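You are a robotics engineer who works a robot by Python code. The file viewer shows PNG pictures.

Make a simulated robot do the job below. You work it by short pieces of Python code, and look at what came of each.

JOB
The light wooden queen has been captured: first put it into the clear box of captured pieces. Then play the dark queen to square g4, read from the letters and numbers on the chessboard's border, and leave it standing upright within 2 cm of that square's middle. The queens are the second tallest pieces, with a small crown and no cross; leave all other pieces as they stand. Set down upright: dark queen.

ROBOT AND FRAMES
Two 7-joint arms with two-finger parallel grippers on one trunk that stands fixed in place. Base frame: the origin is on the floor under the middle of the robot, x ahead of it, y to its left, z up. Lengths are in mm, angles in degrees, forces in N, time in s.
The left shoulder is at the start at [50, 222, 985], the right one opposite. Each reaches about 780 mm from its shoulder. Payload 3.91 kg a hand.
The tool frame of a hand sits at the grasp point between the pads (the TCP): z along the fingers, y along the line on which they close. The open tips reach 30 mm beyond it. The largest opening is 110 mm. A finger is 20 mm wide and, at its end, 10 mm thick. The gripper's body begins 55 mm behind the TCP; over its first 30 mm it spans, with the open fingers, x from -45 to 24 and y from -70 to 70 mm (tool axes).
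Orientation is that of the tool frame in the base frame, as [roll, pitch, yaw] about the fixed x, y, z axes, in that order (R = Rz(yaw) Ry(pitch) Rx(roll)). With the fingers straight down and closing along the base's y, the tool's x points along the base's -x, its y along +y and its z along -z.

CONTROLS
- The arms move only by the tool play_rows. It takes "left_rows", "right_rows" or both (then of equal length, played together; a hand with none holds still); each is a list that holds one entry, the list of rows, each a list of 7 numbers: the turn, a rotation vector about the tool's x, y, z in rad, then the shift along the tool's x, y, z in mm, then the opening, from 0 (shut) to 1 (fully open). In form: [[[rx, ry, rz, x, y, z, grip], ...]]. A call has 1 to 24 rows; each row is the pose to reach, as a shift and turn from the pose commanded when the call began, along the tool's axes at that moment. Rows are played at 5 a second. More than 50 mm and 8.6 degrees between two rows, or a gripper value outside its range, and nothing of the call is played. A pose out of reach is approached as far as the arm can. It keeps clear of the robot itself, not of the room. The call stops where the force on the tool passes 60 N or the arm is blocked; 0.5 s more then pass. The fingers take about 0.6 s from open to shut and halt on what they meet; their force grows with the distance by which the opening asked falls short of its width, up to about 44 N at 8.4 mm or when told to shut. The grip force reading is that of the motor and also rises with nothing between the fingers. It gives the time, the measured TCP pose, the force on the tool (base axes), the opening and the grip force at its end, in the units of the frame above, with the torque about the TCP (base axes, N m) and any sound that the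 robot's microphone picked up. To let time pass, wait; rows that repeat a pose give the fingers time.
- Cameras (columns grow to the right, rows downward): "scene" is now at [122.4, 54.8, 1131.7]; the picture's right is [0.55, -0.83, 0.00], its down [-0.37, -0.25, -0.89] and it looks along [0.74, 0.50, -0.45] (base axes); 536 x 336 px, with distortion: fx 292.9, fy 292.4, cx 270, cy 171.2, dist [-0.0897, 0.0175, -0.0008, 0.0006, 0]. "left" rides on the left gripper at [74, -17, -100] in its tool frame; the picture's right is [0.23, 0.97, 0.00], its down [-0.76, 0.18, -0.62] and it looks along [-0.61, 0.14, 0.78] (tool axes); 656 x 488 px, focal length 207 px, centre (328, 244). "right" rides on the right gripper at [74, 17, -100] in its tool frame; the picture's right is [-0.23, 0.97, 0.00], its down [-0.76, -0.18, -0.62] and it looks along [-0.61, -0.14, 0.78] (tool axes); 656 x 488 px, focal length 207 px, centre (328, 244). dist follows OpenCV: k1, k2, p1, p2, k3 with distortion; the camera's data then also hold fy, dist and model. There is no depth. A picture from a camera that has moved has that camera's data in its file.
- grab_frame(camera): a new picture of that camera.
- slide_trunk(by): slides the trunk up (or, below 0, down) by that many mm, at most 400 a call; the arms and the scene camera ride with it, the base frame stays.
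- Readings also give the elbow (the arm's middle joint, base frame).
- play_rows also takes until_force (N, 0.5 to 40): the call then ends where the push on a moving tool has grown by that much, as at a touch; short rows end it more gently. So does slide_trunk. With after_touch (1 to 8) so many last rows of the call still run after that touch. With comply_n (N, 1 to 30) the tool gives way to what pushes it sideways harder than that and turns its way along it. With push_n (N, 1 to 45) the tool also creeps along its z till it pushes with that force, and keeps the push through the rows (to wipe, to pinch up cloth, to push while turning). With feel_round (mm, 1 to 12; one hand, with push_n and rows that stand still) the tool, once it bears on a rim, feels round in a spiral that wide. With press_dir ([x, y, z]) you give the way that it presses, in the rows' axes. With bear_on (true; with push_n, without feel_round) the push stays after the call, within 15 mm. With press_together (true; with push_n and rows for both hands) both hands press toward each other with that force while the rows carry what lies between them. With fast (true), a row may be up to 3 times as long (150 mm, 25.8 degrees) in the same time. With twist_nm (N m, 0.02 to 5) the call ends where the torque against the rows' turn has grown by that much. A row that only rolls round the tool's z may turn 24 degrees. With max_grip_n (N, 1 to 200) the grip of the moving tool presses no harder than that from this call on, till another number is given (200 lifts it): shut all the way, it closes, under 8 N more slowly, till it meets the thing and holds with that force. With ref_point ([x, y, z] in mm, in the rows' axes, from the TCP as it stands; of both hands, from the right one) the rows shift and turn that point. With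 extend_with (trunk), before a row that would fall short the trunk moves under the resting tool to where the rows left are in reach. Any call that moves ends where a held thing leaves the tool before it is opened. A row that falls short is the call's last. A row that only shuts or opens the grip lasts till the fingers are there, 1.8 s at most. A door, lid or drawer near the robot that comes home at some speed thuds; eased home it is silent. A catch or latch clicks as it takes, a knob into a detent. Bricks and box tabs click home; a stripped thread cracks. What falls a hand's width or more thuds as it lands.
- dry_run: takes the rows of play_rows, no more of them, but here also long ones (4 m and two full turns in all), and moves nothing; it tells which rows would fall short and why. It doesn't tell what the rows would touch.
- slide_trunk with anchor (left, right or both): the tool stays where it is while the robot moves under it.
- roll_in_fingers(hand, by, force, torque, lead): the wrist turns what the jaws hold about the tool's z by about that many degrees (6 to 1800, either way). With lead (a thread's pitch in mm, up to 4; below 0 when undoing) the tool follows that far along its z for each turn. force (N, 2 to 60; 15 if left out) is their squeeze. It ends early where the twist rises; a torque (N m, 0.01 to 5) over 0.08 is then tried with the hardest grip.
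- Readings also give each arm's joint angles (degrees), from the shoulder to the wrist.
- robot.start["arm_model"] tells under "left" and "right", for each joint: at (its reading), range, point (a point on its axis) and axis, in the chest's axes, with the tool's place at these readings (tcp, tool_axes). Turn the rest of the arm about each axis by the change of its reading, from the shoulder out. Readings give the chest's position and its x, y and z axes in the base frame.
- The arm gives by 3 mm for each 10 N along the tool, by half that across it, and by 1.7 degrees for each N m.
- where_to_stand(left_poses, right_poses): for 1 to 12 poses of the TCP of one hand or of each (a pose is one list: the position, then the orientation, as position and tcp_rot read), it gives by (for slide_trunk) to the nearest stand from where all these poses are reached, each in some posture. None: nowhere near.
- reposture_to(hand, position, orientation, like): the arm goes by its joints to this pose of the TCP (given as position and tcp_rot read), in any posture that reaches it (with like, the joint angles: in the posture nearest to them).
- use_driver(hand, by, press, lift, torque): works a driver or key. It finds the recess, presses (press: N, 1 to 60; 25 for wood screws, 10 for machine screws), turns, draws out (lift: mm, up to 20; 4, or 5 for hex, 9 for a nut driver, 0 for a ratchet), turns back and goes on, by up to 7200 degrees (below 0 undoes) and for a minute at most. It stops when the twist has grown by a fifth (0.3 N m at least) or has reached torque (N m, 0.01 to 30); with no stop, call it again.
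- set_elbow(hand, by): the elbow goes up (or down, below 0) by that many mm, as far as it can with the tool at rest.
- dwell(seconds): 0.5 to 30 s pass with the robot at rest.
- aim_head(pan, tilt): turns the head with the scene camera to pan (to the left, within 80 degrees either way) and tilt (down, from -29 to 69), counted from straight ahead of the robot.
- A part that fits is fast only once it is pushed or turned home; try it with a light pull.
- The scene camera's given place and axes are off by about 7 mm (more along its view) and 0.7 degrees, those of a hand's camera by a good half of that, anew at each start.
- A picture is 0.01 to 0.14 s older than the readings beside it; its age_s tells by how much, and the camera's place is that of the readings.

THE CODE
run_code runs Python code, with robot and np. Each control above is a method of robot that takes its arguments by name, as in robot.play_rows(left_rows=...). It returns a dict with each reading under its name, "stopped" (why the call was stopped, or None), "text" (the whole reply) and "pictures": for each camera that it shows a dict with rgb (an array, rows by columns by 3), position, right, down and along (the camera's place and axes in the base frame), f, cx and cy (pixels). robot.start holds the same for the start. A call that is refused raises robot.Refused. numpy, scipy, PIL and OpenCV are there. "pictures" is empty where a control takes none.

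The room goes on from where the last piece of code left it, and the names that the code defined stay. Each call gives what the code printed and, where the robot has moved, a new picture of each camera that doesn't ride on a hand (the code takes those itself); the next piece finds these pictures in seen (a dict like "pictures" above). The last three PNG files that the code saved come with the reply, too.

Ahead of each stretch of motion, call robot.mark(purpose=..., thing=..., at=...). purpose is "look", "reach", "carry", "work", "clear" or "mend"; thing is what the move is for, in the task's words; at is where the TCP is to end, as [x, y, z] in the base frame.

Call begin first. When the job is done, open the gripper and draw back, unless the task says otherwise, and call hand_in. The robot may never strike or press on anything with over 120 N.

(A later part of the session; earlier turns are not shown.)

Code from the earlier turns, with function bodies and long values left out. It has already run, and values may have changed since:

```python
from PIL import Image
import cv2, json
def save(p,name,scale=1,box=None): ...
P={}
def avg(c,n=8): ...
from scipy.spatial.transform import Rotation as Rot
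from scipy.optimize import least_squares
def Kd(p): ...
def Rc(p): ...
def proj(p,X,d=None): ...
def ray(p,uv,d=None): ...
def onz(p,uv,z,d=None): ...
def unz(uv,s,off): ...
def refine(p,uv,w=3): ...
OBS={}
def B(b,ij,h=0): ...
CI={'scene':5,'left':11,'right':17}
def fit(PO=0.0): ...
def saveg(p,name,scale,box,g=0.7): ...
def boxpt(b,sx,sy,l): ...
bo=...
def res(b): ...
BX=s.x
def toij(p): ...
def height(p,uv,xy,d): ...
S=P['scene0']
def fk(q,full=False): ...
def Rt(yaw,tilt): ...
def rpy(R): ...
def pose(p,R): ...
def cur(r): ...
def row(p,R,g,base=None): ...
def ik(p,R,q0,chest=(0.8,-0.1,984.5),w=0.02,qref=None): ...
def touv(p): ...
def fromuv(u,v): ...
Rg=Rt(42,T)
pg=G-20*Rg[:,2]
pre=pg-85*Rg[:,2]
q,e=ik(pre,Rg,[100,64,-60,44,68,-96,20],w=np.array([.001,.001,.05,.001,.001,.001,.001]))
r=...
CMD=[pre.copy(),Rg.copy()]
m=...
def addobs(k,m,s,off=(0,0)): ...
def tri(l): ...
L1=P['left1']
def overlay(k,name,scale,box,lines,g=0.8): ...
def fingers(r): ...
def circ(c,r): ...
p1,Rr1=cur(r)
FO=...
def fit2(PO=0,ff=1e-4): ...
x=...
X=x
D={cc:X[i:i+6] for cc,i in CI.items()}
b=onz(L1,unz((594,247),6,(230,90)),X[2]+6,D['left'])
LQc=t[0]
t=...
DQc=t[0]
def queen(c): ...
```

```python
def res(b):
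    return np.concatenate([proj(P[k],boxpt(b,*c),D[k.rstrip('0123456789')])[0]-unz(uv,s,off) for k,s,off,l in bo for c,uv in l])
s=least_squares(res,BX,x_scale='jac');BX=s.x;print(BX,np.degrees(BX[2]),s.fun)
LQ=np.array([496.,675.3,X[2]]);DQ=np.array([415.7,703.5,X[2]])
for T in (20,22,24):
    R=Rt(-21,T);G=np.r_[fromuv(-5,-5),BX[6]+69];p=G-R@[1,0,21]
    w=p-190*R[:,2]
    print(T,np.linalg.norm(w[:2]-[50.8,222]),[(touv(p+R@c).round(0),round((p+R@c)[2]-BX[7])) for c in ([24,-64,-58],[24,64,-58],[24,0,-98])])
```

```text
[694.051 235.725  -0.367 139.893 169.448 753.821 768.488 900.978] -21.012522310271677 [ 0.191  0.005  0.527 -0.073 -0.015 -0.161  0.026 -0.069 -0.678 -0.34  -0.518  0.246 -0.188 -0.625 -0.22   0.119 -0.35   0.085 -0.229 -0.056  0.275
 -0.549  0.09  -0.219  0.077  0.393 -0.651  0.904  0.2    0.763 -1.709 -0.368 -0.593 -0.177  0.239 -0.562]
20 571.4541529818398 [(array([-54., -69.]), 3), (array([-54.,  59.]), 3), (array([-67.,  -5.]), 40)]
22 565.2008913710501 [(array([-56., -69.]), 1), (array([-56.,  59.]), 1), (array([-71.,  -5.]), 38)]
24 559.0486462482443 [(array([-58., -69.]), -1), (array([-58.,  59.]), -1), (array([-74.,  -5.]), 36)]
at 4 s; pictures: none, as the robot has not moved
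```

```python
from scipy.spatial.transform import Slerp
from scipy.interpolate import PchipInterpolator
GR=1.0
def ease(n): s=np.arange(1,n+1)/n; return 0.5-0.5*np.cos(np.pi*s)
def bez(c,s):
    c=[np.array(v,float) for v in c]
    while len(c)>1: c=[a+(b-a)*s for a,b in zip(c,c[1:])]
    return c[0]
def path(ctrl,R,g,n,gs=0.7):
    sl=Slerp([0,1],Rot.from_matrix([CMD[1],R]))
    return [(bez([CMD[0]]+list(ctrl),s),sl(min(s,1)).as_matrix(),GR+(g-GR)*min(1,s/gs)) for s in ease(n)]
def rows_of(ps): return [[row(p,R,g) for p,R,g in ps]]
def brief(r): print({k:r[k] for k in r if k.startswith('left') or k in('t','stopped','chest position') or 'sound' in k})
def play(ps,**kw):
    global CMD,GR
    r=robot.play_rows(left_rows=rows_of(ps),**kw)
    CMD=[ps[-1][0].copy(),ps[-1][1].copy()];GR=ps[-1][2]
    brief(r);print('off',cur(r)[0]-CMD[0])
    if r['stopped']: CMD=list(cur(r)); print(r['text'])
    return r
T=21;Rg=Rt(42,T);pg=LQ+[0,0,69]-Rg@[0,0,20.5]
robot.mark(purpose='reach',thing='light wooden queen',at=[float(v) for v in pg])
r=play(path([pg],Rg,0.36,7))
P['left2']=avg('left');P['scene2']=avg('scene')
def queen(c,z=None): return [circ([c[0],c[1],(X[2] if z is None else z)+h],rr) for h,rr in [(0,16.5),(7,17),(49,10.7),(69,10.7),(77.5,2)]]
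overlay('left2','a.png',6,(220,60,460,280),queen(LQ)+queen(DQ)+fingers(r))
overlay('scene2','b.png',12,(95,120,185,200),queen(LQ)+fingers(r),0.6)
```

```text
{'stopped': None, 't': 5.5, 'left_position': [490.2, 670.8, 862.2], 'left_tcp_rot': [-180.0, 21.0, -138.0], 'left_force': [-0.3, 0.7, -0.1], 'left_ft_torque': [-0.02, -0.03, 0.0], 'left_grip_width': 39.9, 'left_gripper_force': 0.0, 'left_joint angles': [82.5, 63.4, -56.6, 40.2, 61.6, -84.0, 14.6], 'left_elbow': [198.8, 481.6, 975.6], "left joints allow a turn about the tool's z of": [180.0, -160.0], 'chest position': [0.8, -0.1, 984.5]}
off [-0.34   0.416  0.226]
at 5 s; pictures: scene, a.png, b.png
```

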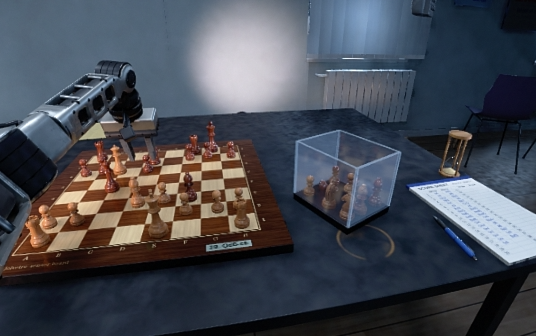

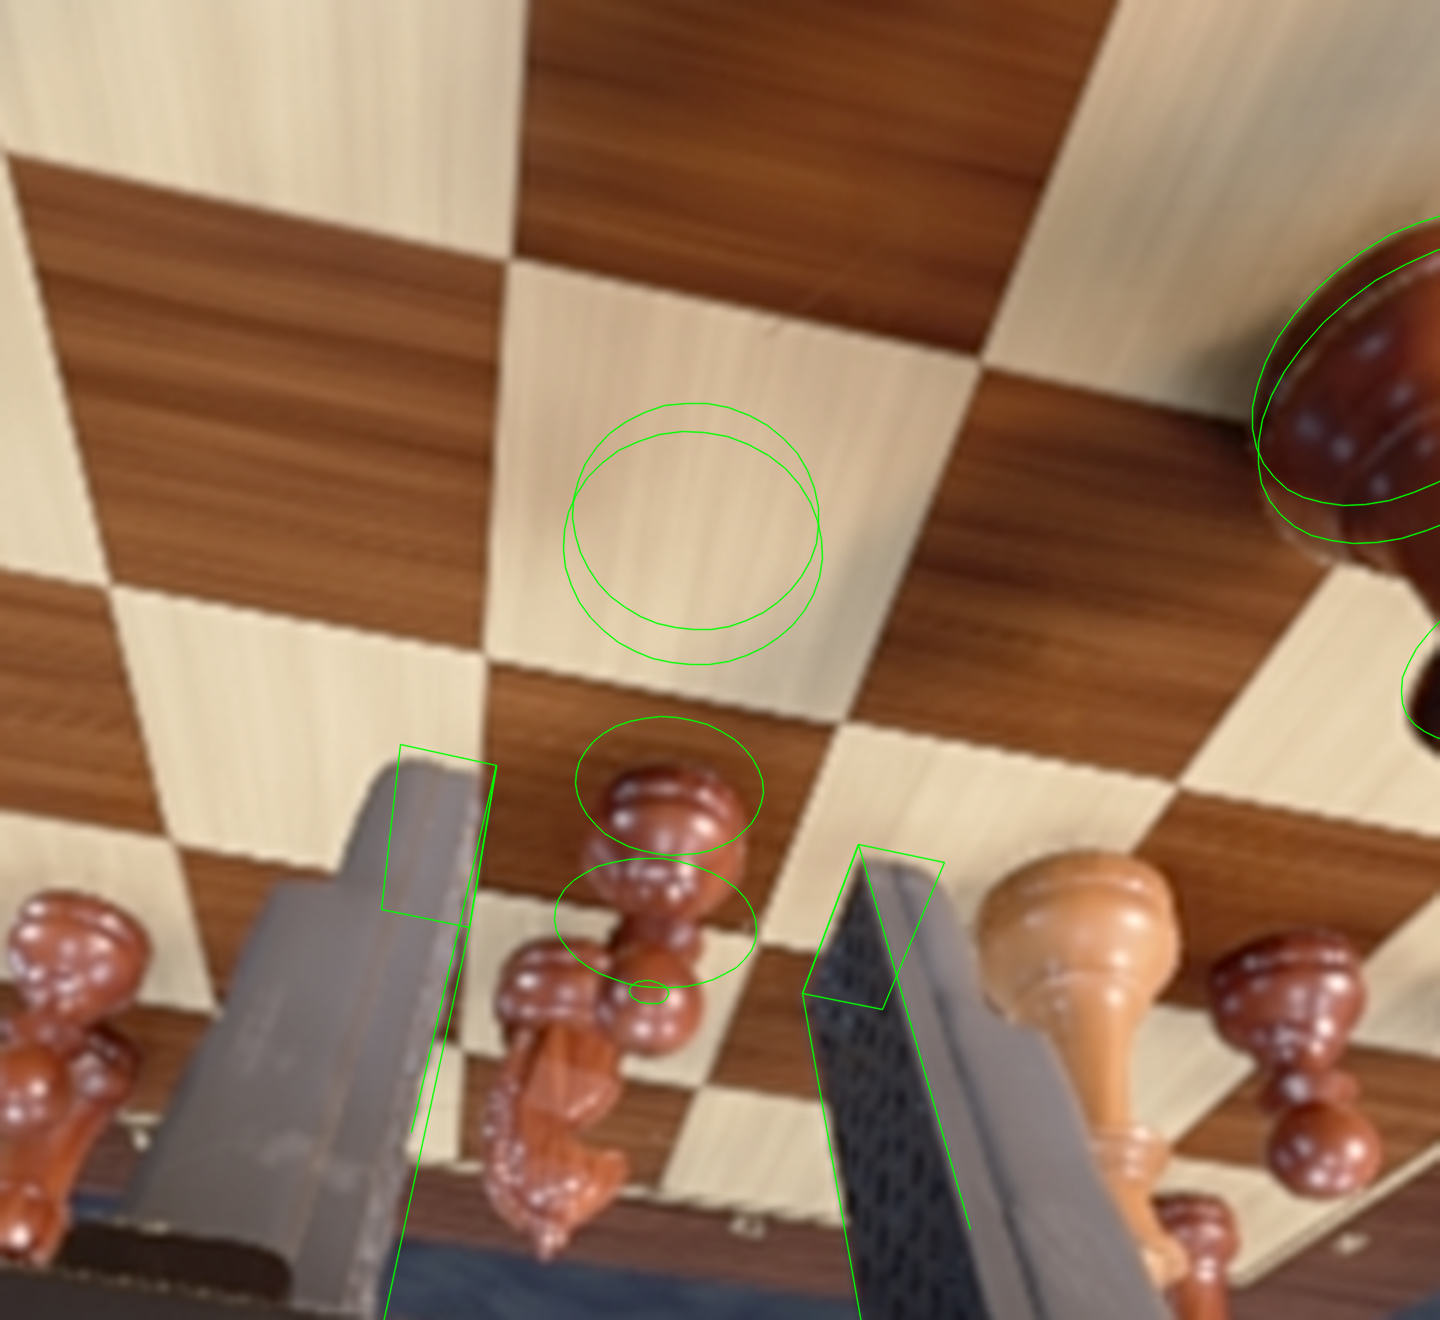

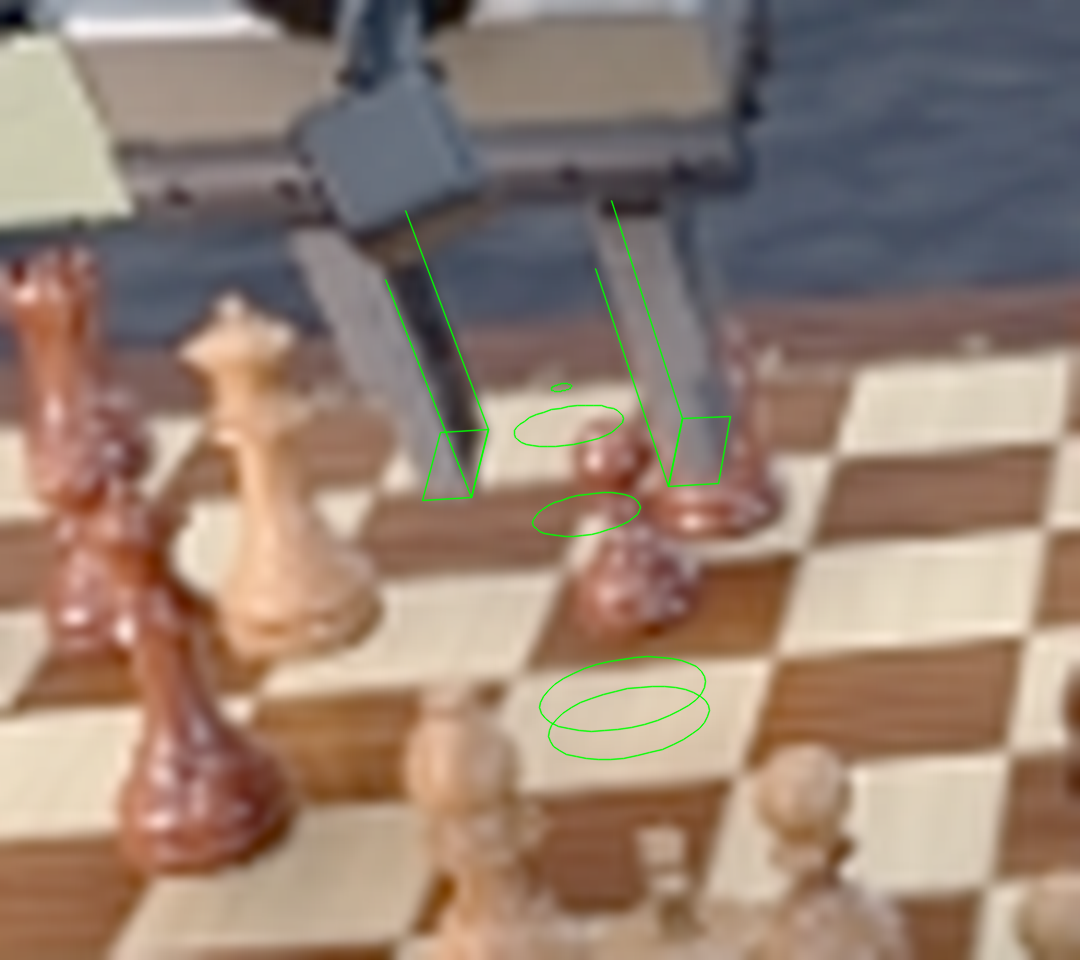

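```python
R2=r
import time
a=robot.grab_frame(camera='left');time.sleep(2);b=robot.grab_frame(camera='left')
print(a.get('t'),b.get('t'),np.abs(cv2.GaussianBlur(a['pictures']['left']['rgb'].astype(float)-b['pictures']['left']['rgb'],(5,5),0)).max())
print(r['text'])
P['left3']=avg('left');P['scene3']=avg('scene');P['right3']=avg('right')
saveg(P['left3'],'a.png',2,None,0.8);save(P['scene3'],'b.png',6,(0,105,300,290));save(P['right3'],'c.png',5,(380,0,656,290))
```

```text
None None 20.828125
t: 5.5
left_position: [490.2, 670.8, 862.2]
left_tcp_rot: [-180.0, 21.0, -138.0]
left_force: [-0.3, 0.7, -0.1]
left_ft_torque: [-0.02, -0.03, 0.0]
left_grip_width: 39.9
left_gripper_force: 0.0
left_joint angles: [82.5, 63.4, -56.6, 40.2, 61.6, -84.0, 14.6]
left_elbow: [198.8, 481.6, 975.6]
right_position: [339.3, 27.7, 1161.2]
right_tcp_rot: [179.9, 0.0, 180.0]
right_force: [0.5, -0.2, 0.3]
right_ft_torque: [-0.02, 0.02, -0.01]
right_grip_width: 110.0
right_gripper_force: 0.1
right_joint angles: [141.4, 0.6, -89.5, 58.5, -43.5, 114.7, -111.0]
right_elbow: [235.3, -204.7, 1217.2]
left joints allow a turn about the tool's z of: [180.0, -160.0]
trunk travel left (down, up): [-227.0, 256.0]
chest position: [0.8, -0.1, 984.5]
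chest axes: [[1.0, 0.0, 0.0], [0.0, 1.0, 0.0001], [0.0, -0.0001, 1.0]]
head pan, tilt: [33.6, 26.6]
at 5 s; pictures: a.png, b.png, c.png
```

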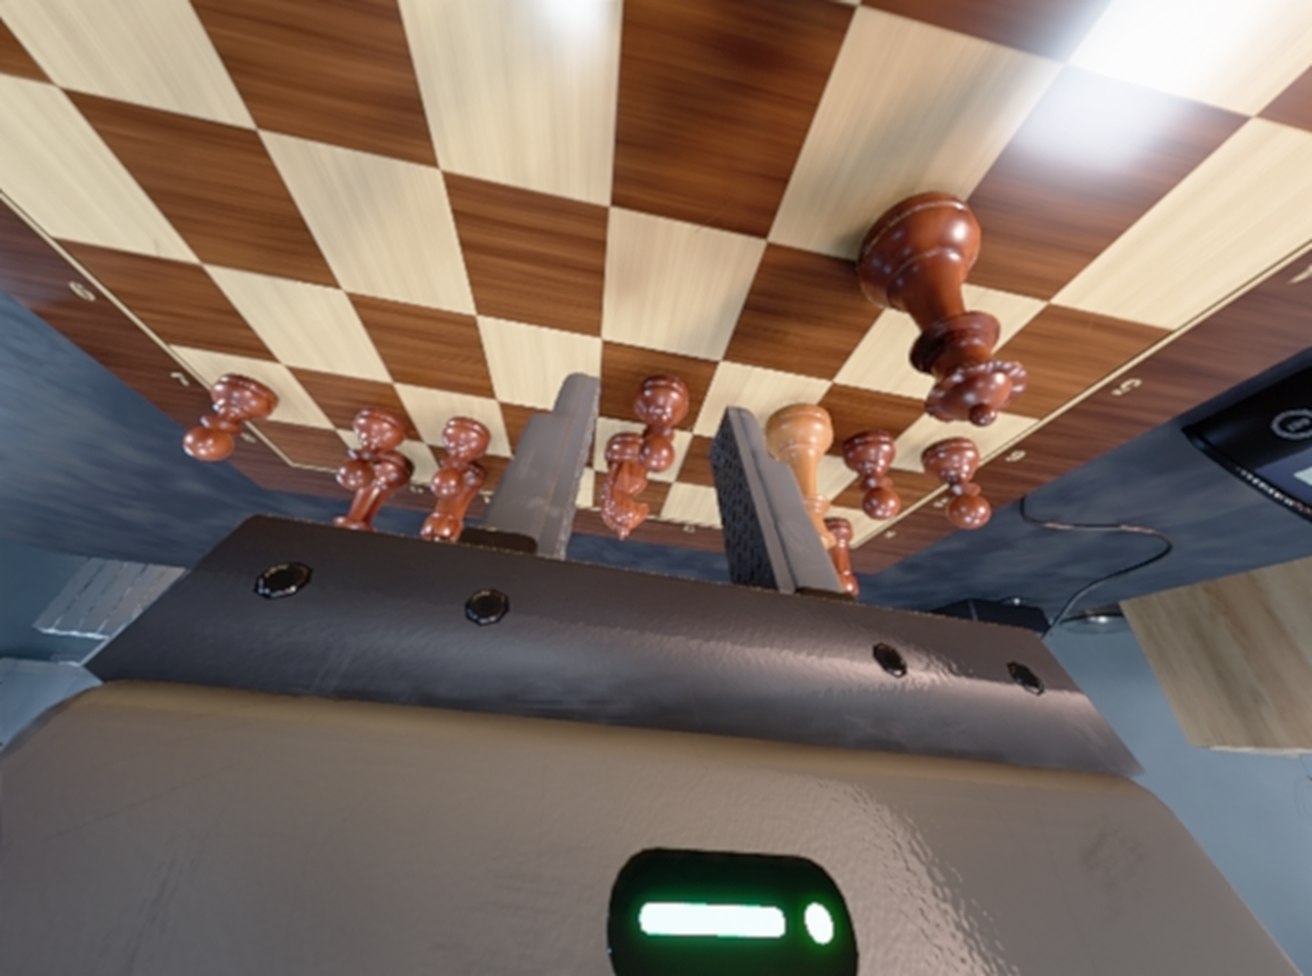

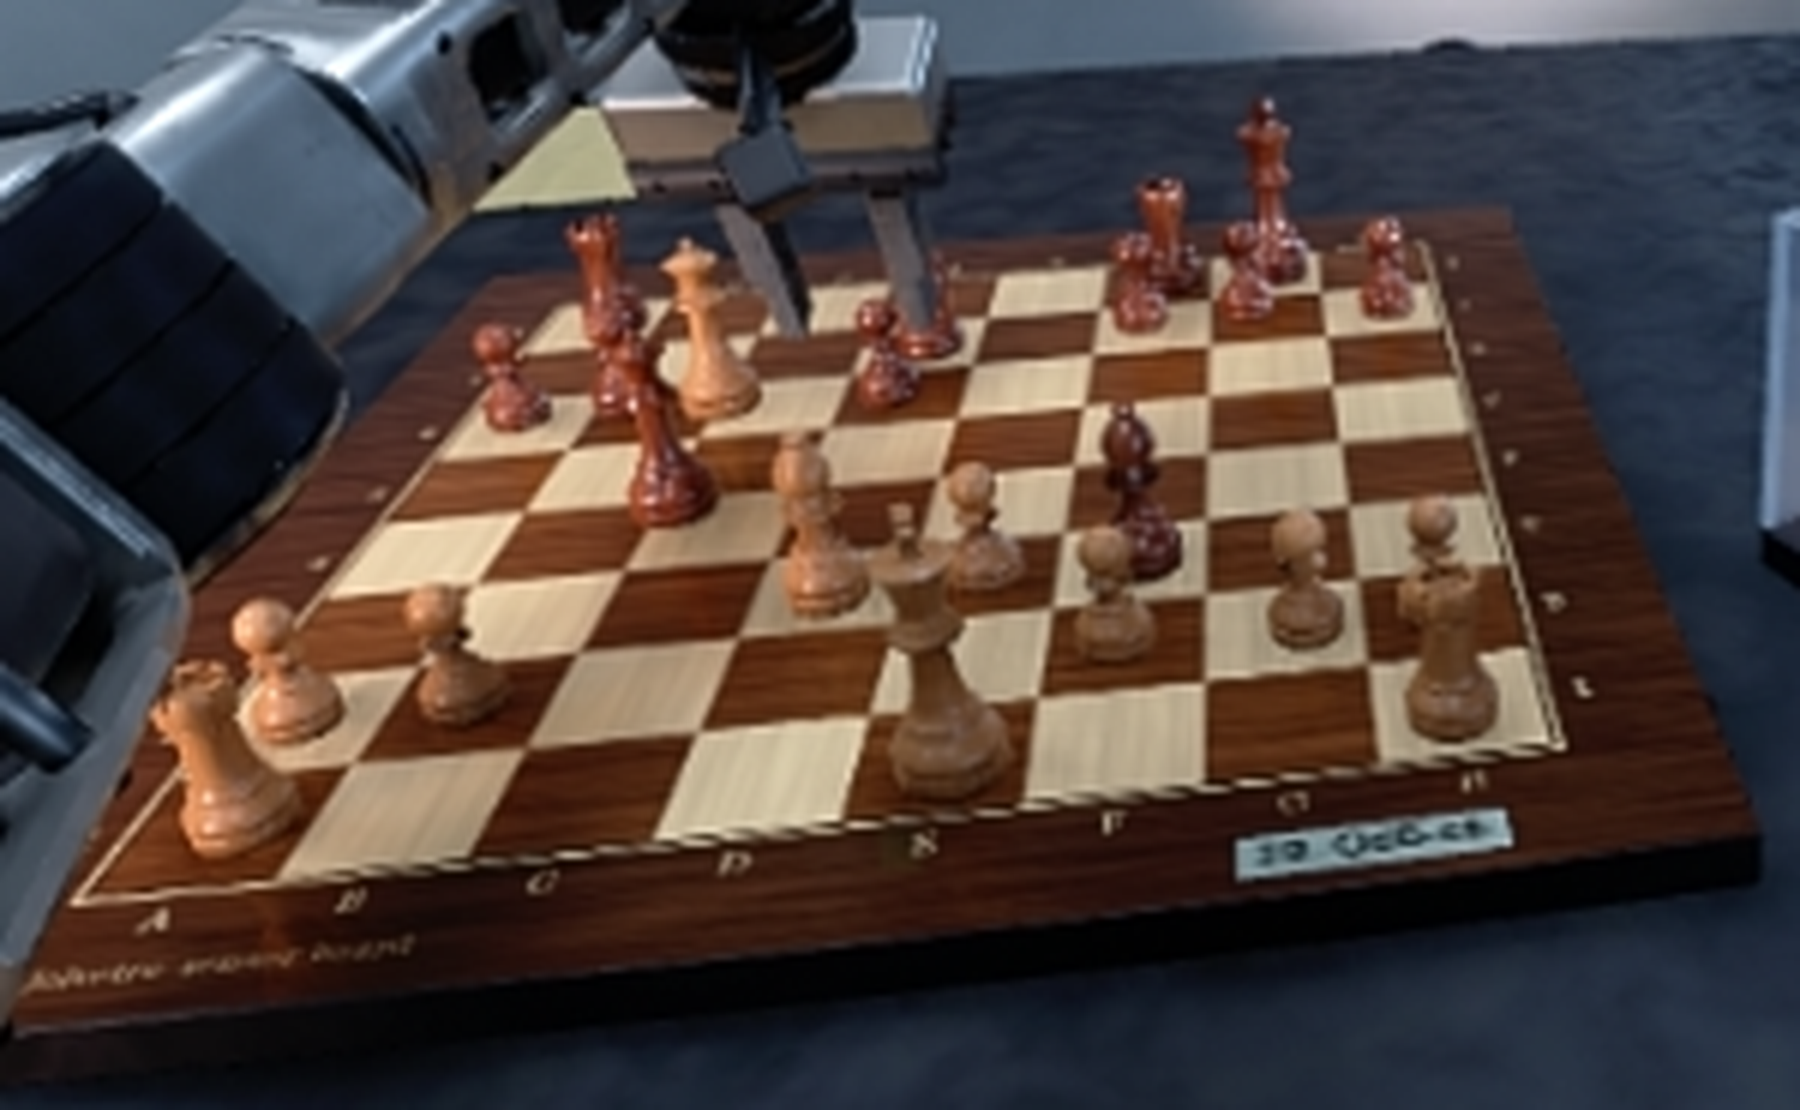

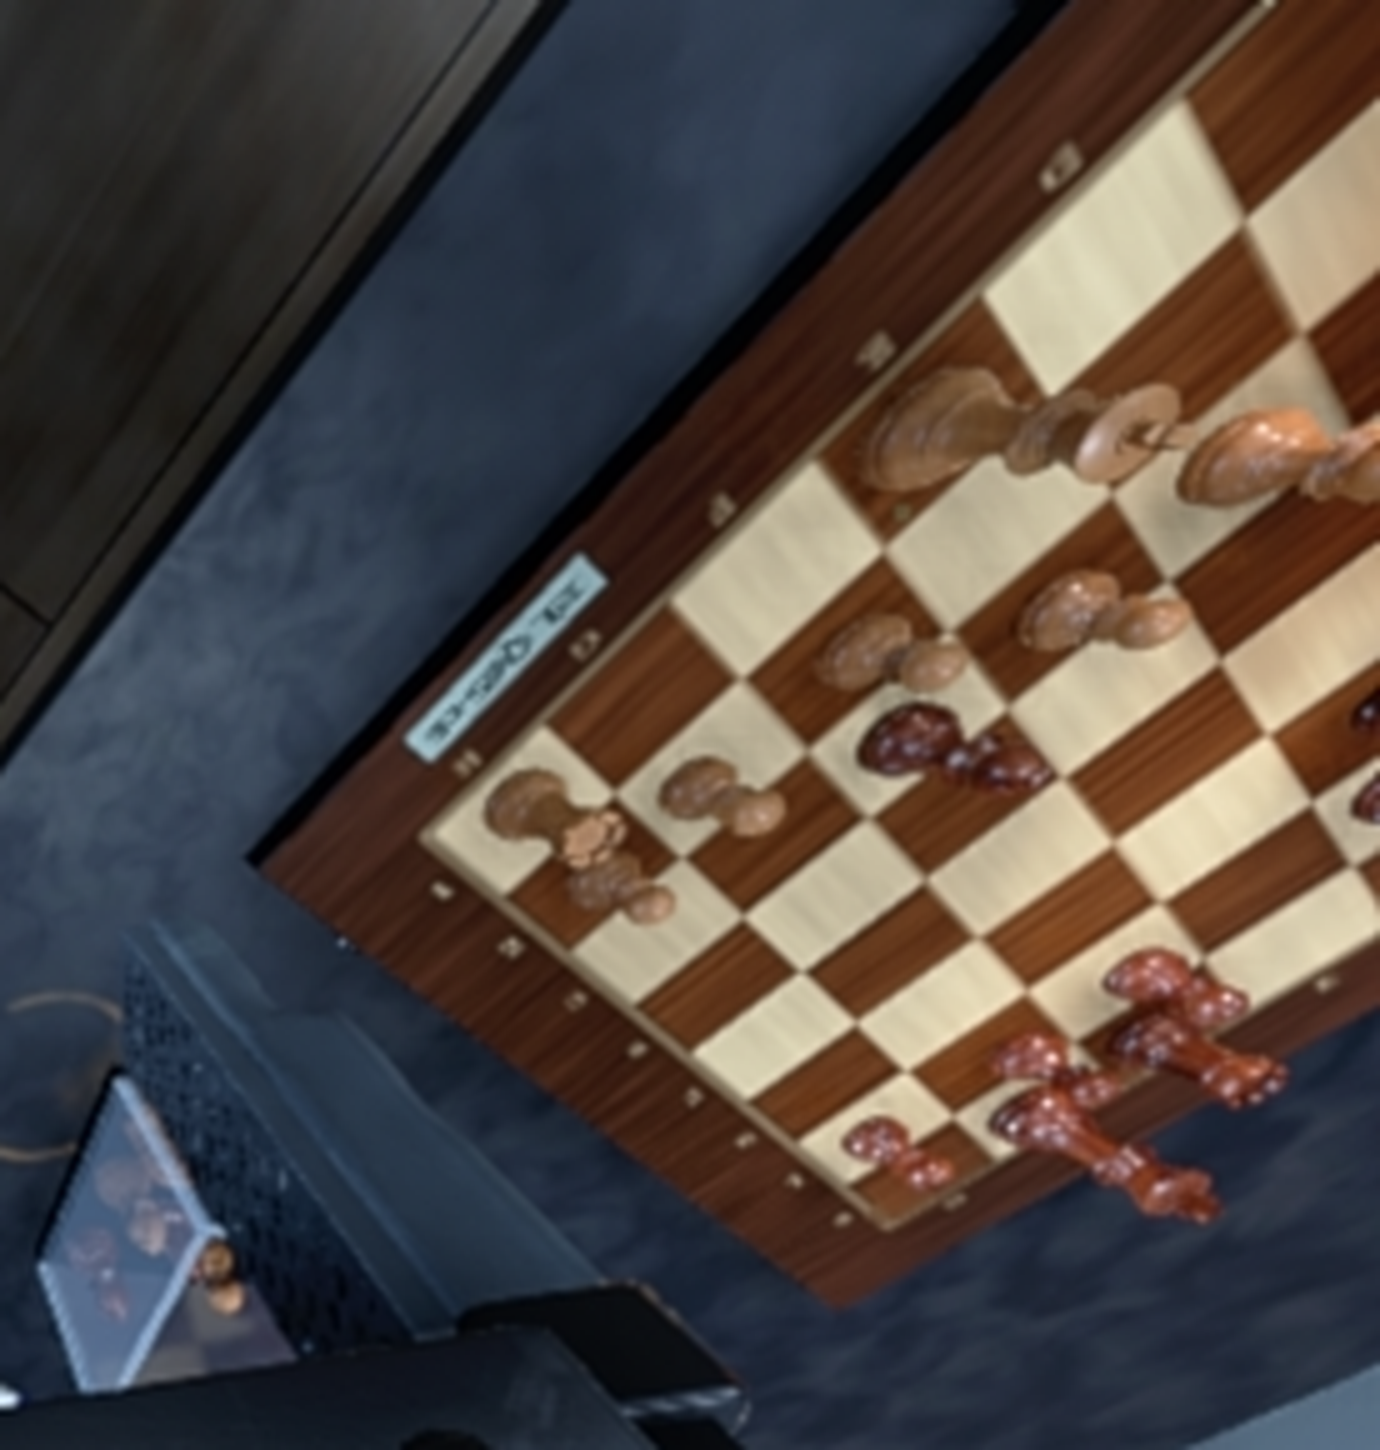

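```python
m={(2,3):(1065,63),(1,3):(1252,116),(3,4):(767,240),(4,4):(610,205),(5,4):(440,168),(6,4):(256,128),(7,4):(55,84),(1,4):(1050,302),(7,5):(201,263),(6,5):(345,290),(5,5):(477,314),(4,5):(602,338),(3,5):(721,360),(2,5):(833,381),(5,6):(498,400),(6,6):(393,381),(3,6):(693,434)}
addobs('left3',m,2)
for PO in (0.5,0):
    x,c,sd,fun=fit2(PO);print(PO,c,x[:5],sd[:5],x[23:])
    for cc,i in CI.items(): print('  ',cc,x[i:i+3],np.degrees(x[i+3:i+6]),sd[i:i+3])
X=x;D={cc:X[i:i+6] for cc,i in CI.items()}
# nearest base edge in both cameras
for k,uv in [('left2',unz((1110,851),6,(220,60))),('scene2',unz((310,657),12,(95,120)))]:
    e=onz(P[k],uv,X[2]+0.5,D[k[:-1]]);d=e-P[k]['position'];d[2]=0;c=e+16.5*d/np.linalg.norm(d);print(k,e,c,toij(c))
LQ=onz(P['left2'],unz((1078,935),6,(220,60)),X[2]+7,D['left']);print(LQ,toij(LQ));LQ[2]=X[2]
print(onz(P['scene2'],unz((298,605),12,(95,120)),X[2]+6,D['scene']))
overlay('left3','a.png',6,(340,80,540,300),queen(LQ)+queen(DQ))
overlay('scene3','b.png',14,(90,135,160,200),queen(LQ)+queen(DQ),0.6)
```

```text
16 17
0.5 30.86624300461047 [495.576 637.086 774.502  -0.78   55.202] [0.502 0.698 1.048 0.001 0.078] [ 1.319 -0.305  0.   ]
   scene [ 4.033  2.025 10.37 ] [ 0.061 -0.074 -0.401] [1.437 1.492 1.326]
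   left [-1.58   1.689 10.443] [-0.331  0.048 -0.088] [0.362 0.687 0.931]
   right [-0.831  1.466  2.145] [-0.028  0.11  -0.026] [1.192 1.651 1.842]
0 36.39037251766568 [495.201 636.717 775.167  -0.78   55.193] [0.538 0.738 1.126 0.001 0.083] [ 1.541 -0.478  0.   ]
   scene [4.796 1.539 9.566] [-0.036 -0.031 -0.428] [1.471 1.507 1.345]
   left [-1.305  1.967  9.523] [-0.452  0.111 -0.095] [0.379 0.731 0.992]
   right [-0.4    2.227  0.902] [-0.142  0.119 -0.052] [1.193 1.788 1.849]
left2 [469.301 762.682 775.667] [473.409 778.663 775.667] [1.911 5.552 0.5  ]
scene2 [472.504 760.539 775.667] [479.836 775.32  775.667] [2.037 5.59  0.5  ]
[479.182 773.683 782.167] [2.049 5.561 7.   ]
[480.066 775.813 781.167]
at 5 s; pictures: a.png, b.png
```

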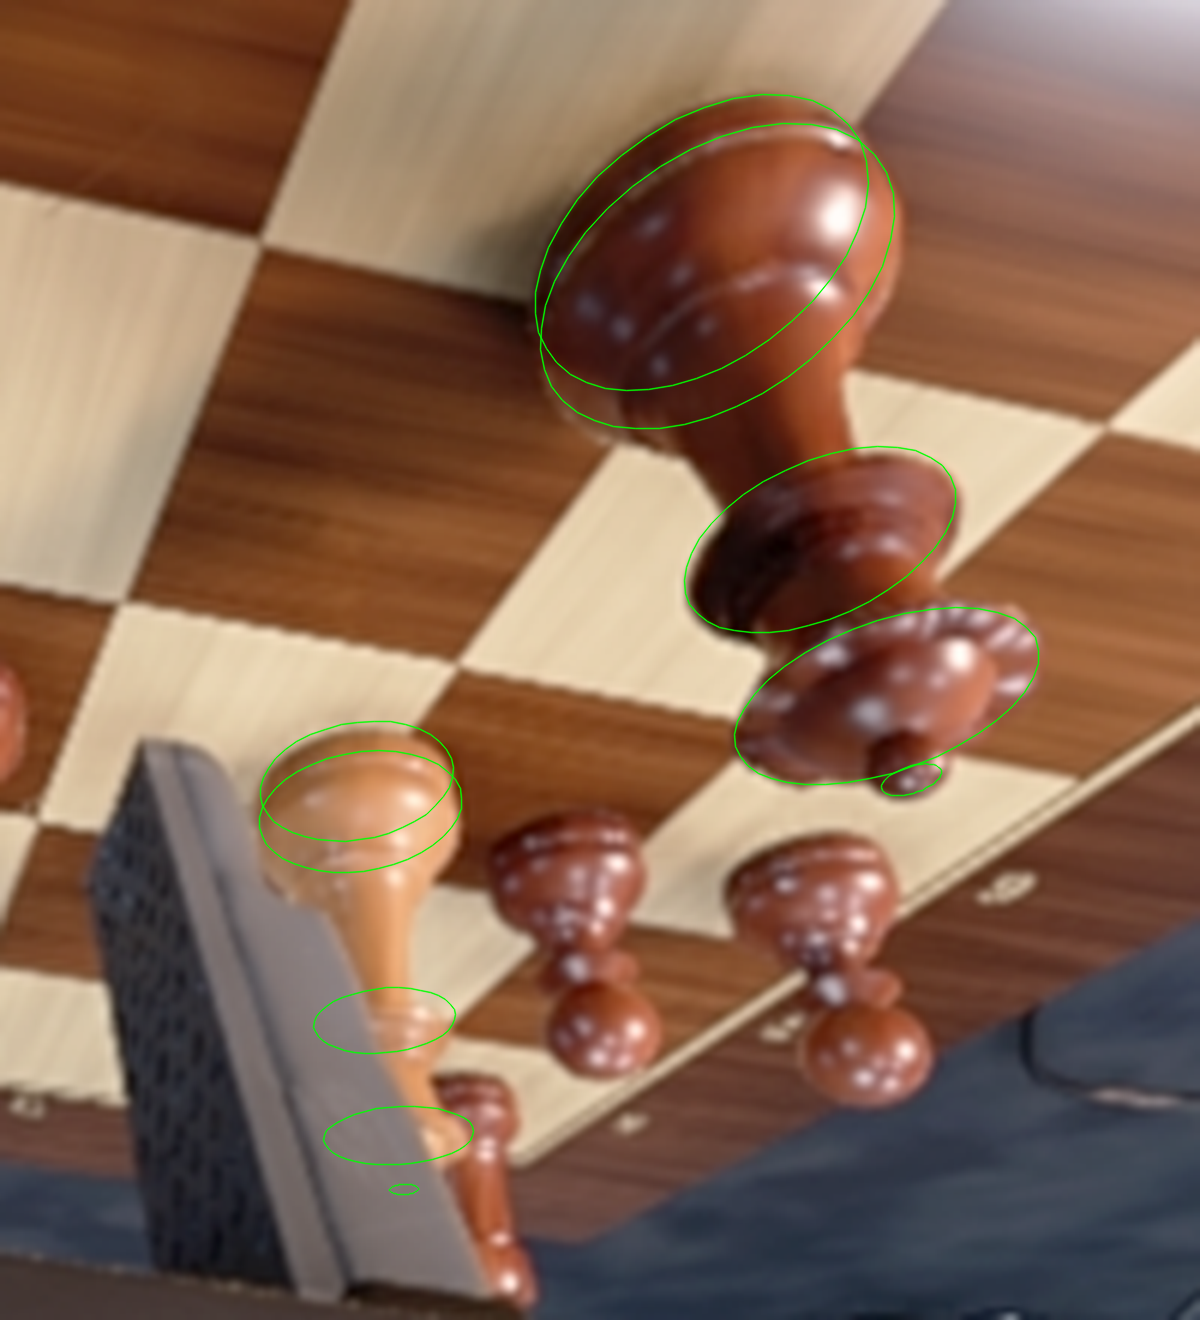

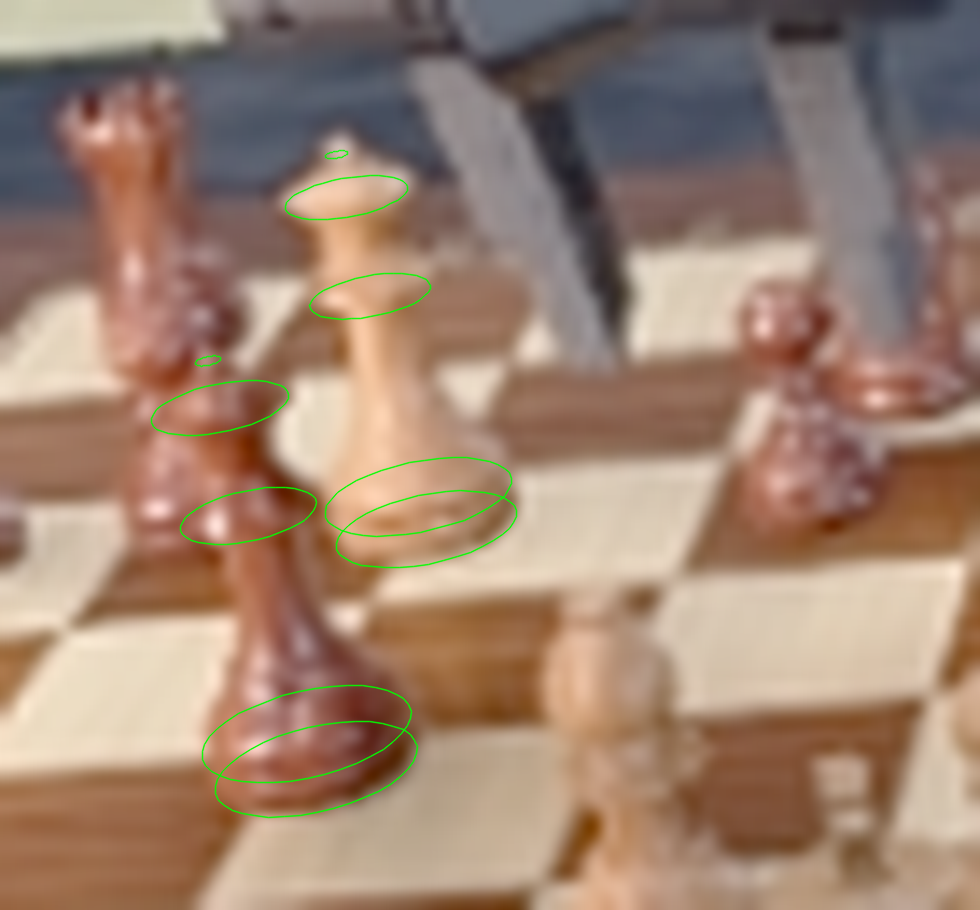

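```python
LQ=np.array([479.8,775.2,774.7]);DQ=np.array([415.7,703.9,774.7]);ZB=774.7
pcs={'Ra1':((245,812),56),'Pa2':((297,708),49),'Pb2':((464,690),49),'Ke1':((953,752),92),'Rh1':((1455,703),56),'Pg2':((1306,618),49),'Ph2':((1440,605),49),'Pf2':((1115,632),49),'Pe3':((985,565),49),'Bd3':((830,585),69),'bf3':((1143,550),69),'pa6':((518,410),49),'pb6':((622,398),49),'pd6':((890,385),49),'nd7':((927,335),62),'ra8':((615,312),56),'pf7':((1141,312),49),'pg7':((1249,302),49),'ph7':((1386,298),49),'rf8':((1170,277),56),'kg8':((1275,262),92)}
PC={n:(onz(S,unz(uv,6,(0,105)),ZB+4,D['scene'])[:2],ZB+h,11) for n,(uv,h) in pcs.items()}
PC['DQ']=(DQ[:2],ZB+80,11);PC['LQ']=(LQ[:2],ZB+80,11)
print({n:toij(np.r_[v[0],0])[:2].round(2).tolist() for n,v in PC.items()})
def boxpts(x,y,z,st=4):
    g=[np.linspace(a,b,max(2,int(abs(b-a)/st)+1)) for a,b in (x,y,z)];return np.stack(np.meshgrid(*g),-1).reshape(-1,3)
def handpts(g):
    w=55*g;o=[boxpts((-45,24),(-70,70),(-100,-55),8),boxpts((55,92),(-36,2),(-122,-80),8)]
    for s in(-1,1): o+=[boxpts((-10,10),(s*w,s*(w+12)),(15,30)),boxpts((-10,10),(s*w,s*(w+17)),(0,15)),boxpts((-12,12),(s*w,s*(w+20)),(-55,0))]
    return np.vstack(o)
def clear(ps,skip=()):
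    best={};ps=[(CMD[0],CMD[1],GR)]+ps
    for a,b in zip(ps,ps[1:]):
      for f in (0.33,0.66,1):
        W=handpts(b[2])@b[1].T+a[0]+(b[0]-a[0])*f
        for n,(c,zt,rr) in PC.items():
            if n in skip: continue
            d=np.hypot(np.maximum(np.linalg.norm(W[:,:2]-c,axis=1)-rr,0),np.maximum(W[:,2]-zt,0)).min()
            best[n]=min(best.get(n,1e9),round(float(d),1))
    return sorted(best.items(),key=lambda v:v[1])[:5]
for T in (33,34,35,36,37):
    Rg=Rt(52,T);pg=LQ+[0,0,68.5]-Rg@[1.5,0,22]
    ps=path([CMD[0]+[0,5,45],pg-60*Rg[:,2],pg],Rg,0.36,10)
    print(T,pg,np.linalg.norm(pg-190*Rg[:,2]-[50.8,222.1,984.5]),clear(ps),robot.dry_run(left_rows=rows_of(ps))['text'])
```

```text
{'Ra1': [0.61, 0.53], 'Pa2': [0.45, 1.55], 'Pb2': [1.44, 1.59], 'Ke1': [4.56, 0.45], 'Rh1': [7.47, 0.41], 'Pg2': [6.64, 1.49], 'Ph2': [7.5, 1.49], 'Pf2': [5.43, 1.55], 'Pe3': [4.51, 2.53], 'Bd3': [3.5, 2.46], 'bf3': [5.57, 2.54], 'pa6': [0.4, 5.66], 'pb6': [1.21, 5.74], 'pd6': [3.39, 5.57], 'nd7': [3.54, 6.55], 'ra8': [0.59, 7.64], 'pf7': [5.38, 6.7], 'pg7': [6.34, 6.75], 'ph7': [7.56, 6.61], 'rf8': [5.61, 7.48], 'kg8': [6.59, 7.67], 'DQ': [2.12, 3.85], 'LQ': [2.04, 5.59]}
33 [473.198 766.749 862.468] 586.954579675895 [('LQ', 5.3), ('pb6', 12.5), ('DQ', 30.6), ('pd6', 32.8), ('pa6', 49.0)] every row is in reach
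34 [472.992 766.486 862.278] 583.735400199524 [('LQ', 5.3), ('pb6', 12.5), ('DQ', 30.6), ('pd6', 32.9), ('pa6', 49.0)] every row is in reach
35 [472.788 766.225 862.082] 580.5545461032812 [('LQ', 5.3), ('pb6', 12.3), ('DQ', 30.6), ('pd6', 32.9), ('pa6', 49.0)] every row is in reach
36 [472.586 765.966 861.88 ] 577.4136276278807 [('LQ', 5.4), ('pb6', 12.2), ('DQ', 30.3), ('pd6', 32.9), ('pa6', 49.0)] every row is in reach
37 [472.386 765.711 861.673] 574.3142645317209 [('LQ', 5.4), ('pb6', 12.0), ('DQ', 29.0), ('pd6', 32.9), ('pa6', 49.0)] every row is in reach
at 5 s; pictures: scene
```

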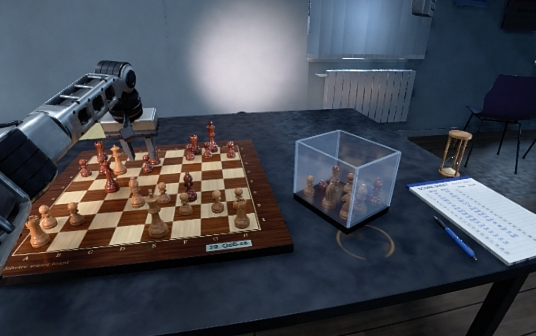

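```python
T=34.5;Rg=Rt(52,T);pg=LQ+[0,0,68.5]-Rg@[1.5,0,22]
ps=path([CMD[0]+[-10,20,40],pg-60*Rg[:,2],pg-35*Rg[:,2],pg],Rg,0.36,10);print(clear(ps))
robot.mark(purpose='reach',thing='light wooden queen',at=[float(v) for v in pg])
r=play(ps);R4=r
P['left4']=avg('left');P['scene4']=avg('scene')
overlay('left4','a.png',6,(220,60,460,280),queen(LQ,ZB)+fingers(r))
overlay('scene4','b.png',12,(75,110,165,190),queen(LQ,ZB)+fingers(r),0.6)
saveg(P['left4'],'c.png',2,None,0.8)
```

```text
[('LQ', 7.8), ('pb6', 12.4), ('DQ', 28.7), ('pd6', 32.9), ('pa6', 49.0)]
{'stopped': None, 't': 7.8, 'left_position': [471.8, 766.1, 861.3], 'left_tcp_rot': [-180.0, 34.5, -127.9], 'left_force': [-0.2, 0.3, -0.4], 'left_ft_torque': [0.02, 0.03, -0.02], 'left_grip_width': 39.9, 'left_gripper_force': 0.2, 'left_joint angles': [84.9, 61.6, -54.5, 22.6, 53.9, -65.3, 10.7], 'left_elbow': [206.8, 474.4, 985.7], "left joints allow a turn about the tool's z of": [180.0, -160.0], 'chest position': [0.7, 0.0, 984.5]}
off [-1.089 -0.255 -0.88 ]
at 8 s; pictures: scene, a.png, b.png, c.png
```

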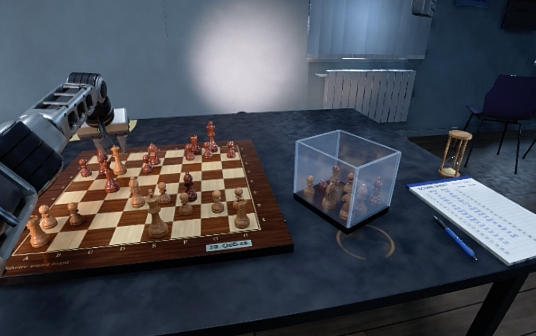

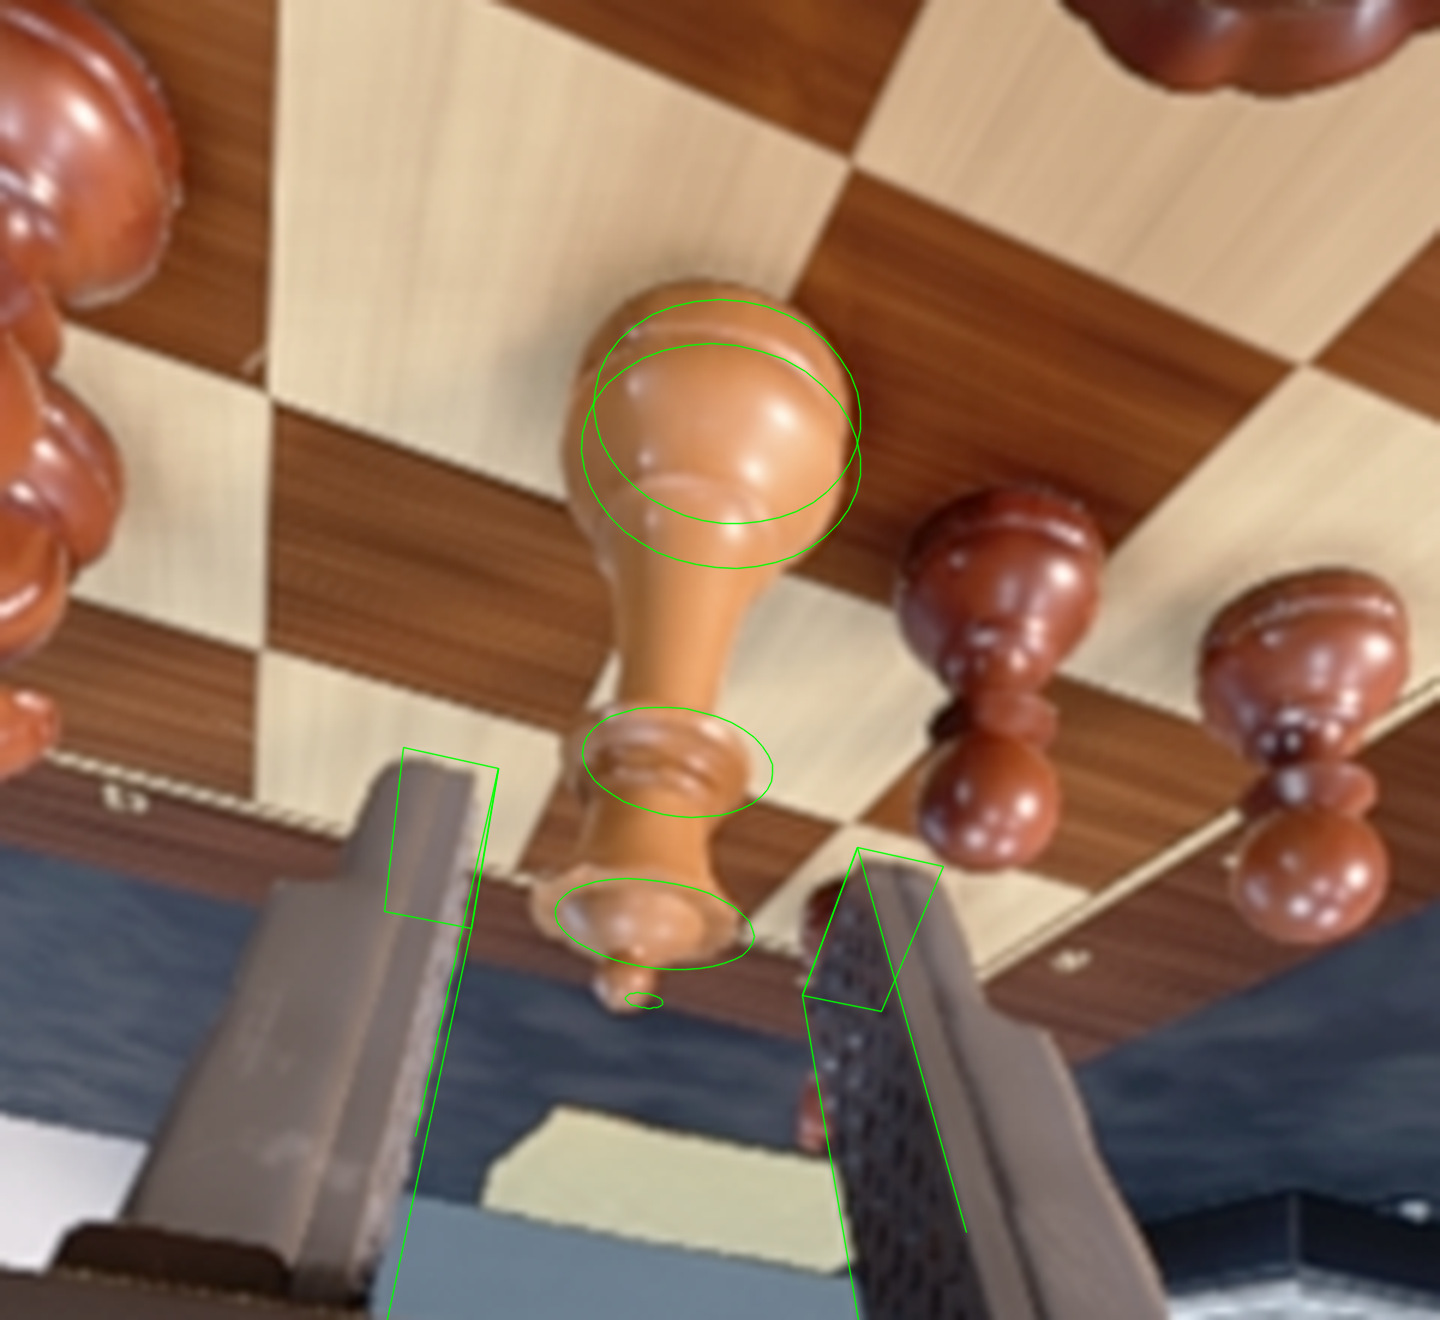

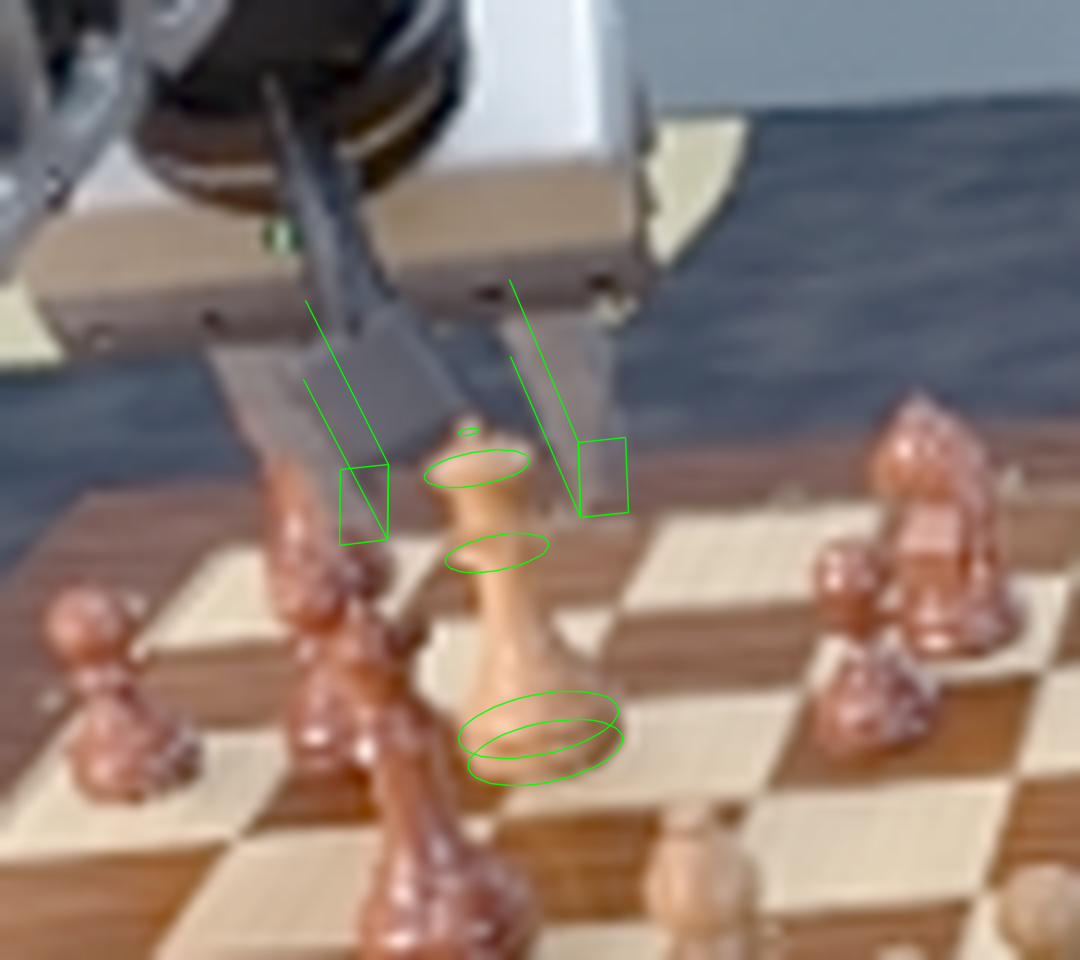

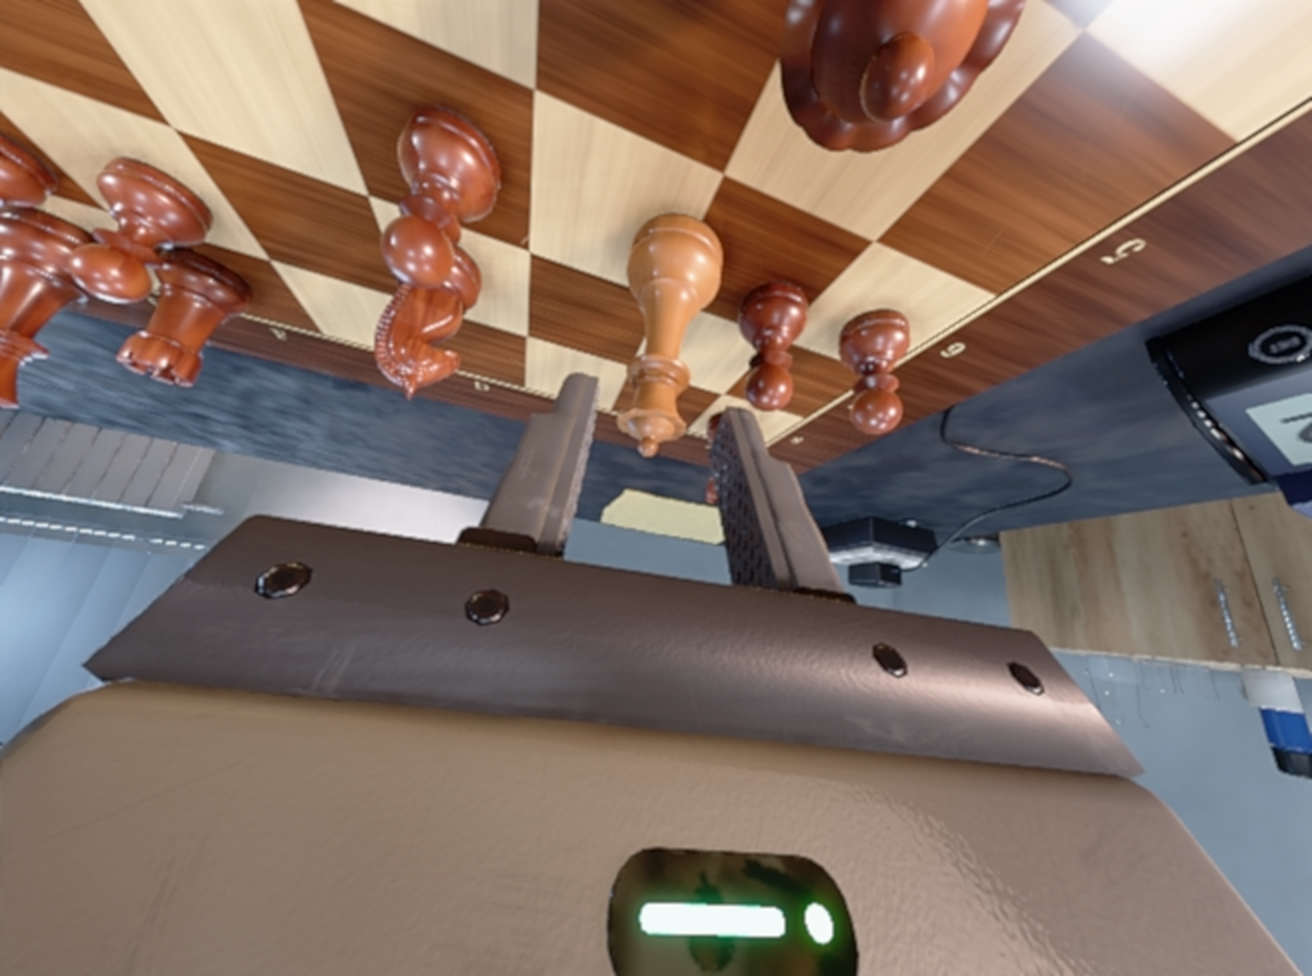

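```python
pc=CMD[0]+Rg@[0,-1.2,0]
r=play([(pc,Rg,0.0)],max_grip_n=15);R5=r
P['left5']=avg('left',4)
overlay('left5','a.png',6,(220,60,460,280),queen(LQ,ZB)+fingers(r))
```

```text
{'stopped': None, 't': 8.9, 'left_position': [473.7, 765.9, 863.1], 'left_tcp_rot': [-180.0, 34.4, -127.9], 'left_force': [0.8, 0.5, 0.0], 'left_ft_torque': [0.01, 0.02, -0.02], 'left_grip_width': 24.6, 'left_gripper_force': 0.0, 'left_joint angles': [85.6, 60.8, -54.5, 21.1, 53.6, -64.9, 10.1], 'left_elbow': [211.6, 475.9, 981.5], "left joints allow a turn about the tool's z of": [180.0, -160.0], 'chest position': [0.8, -0.1, 984.5]}
off [-0.135  0.284  0.92 ]
at 9 s; pictures: scene, a.png
```

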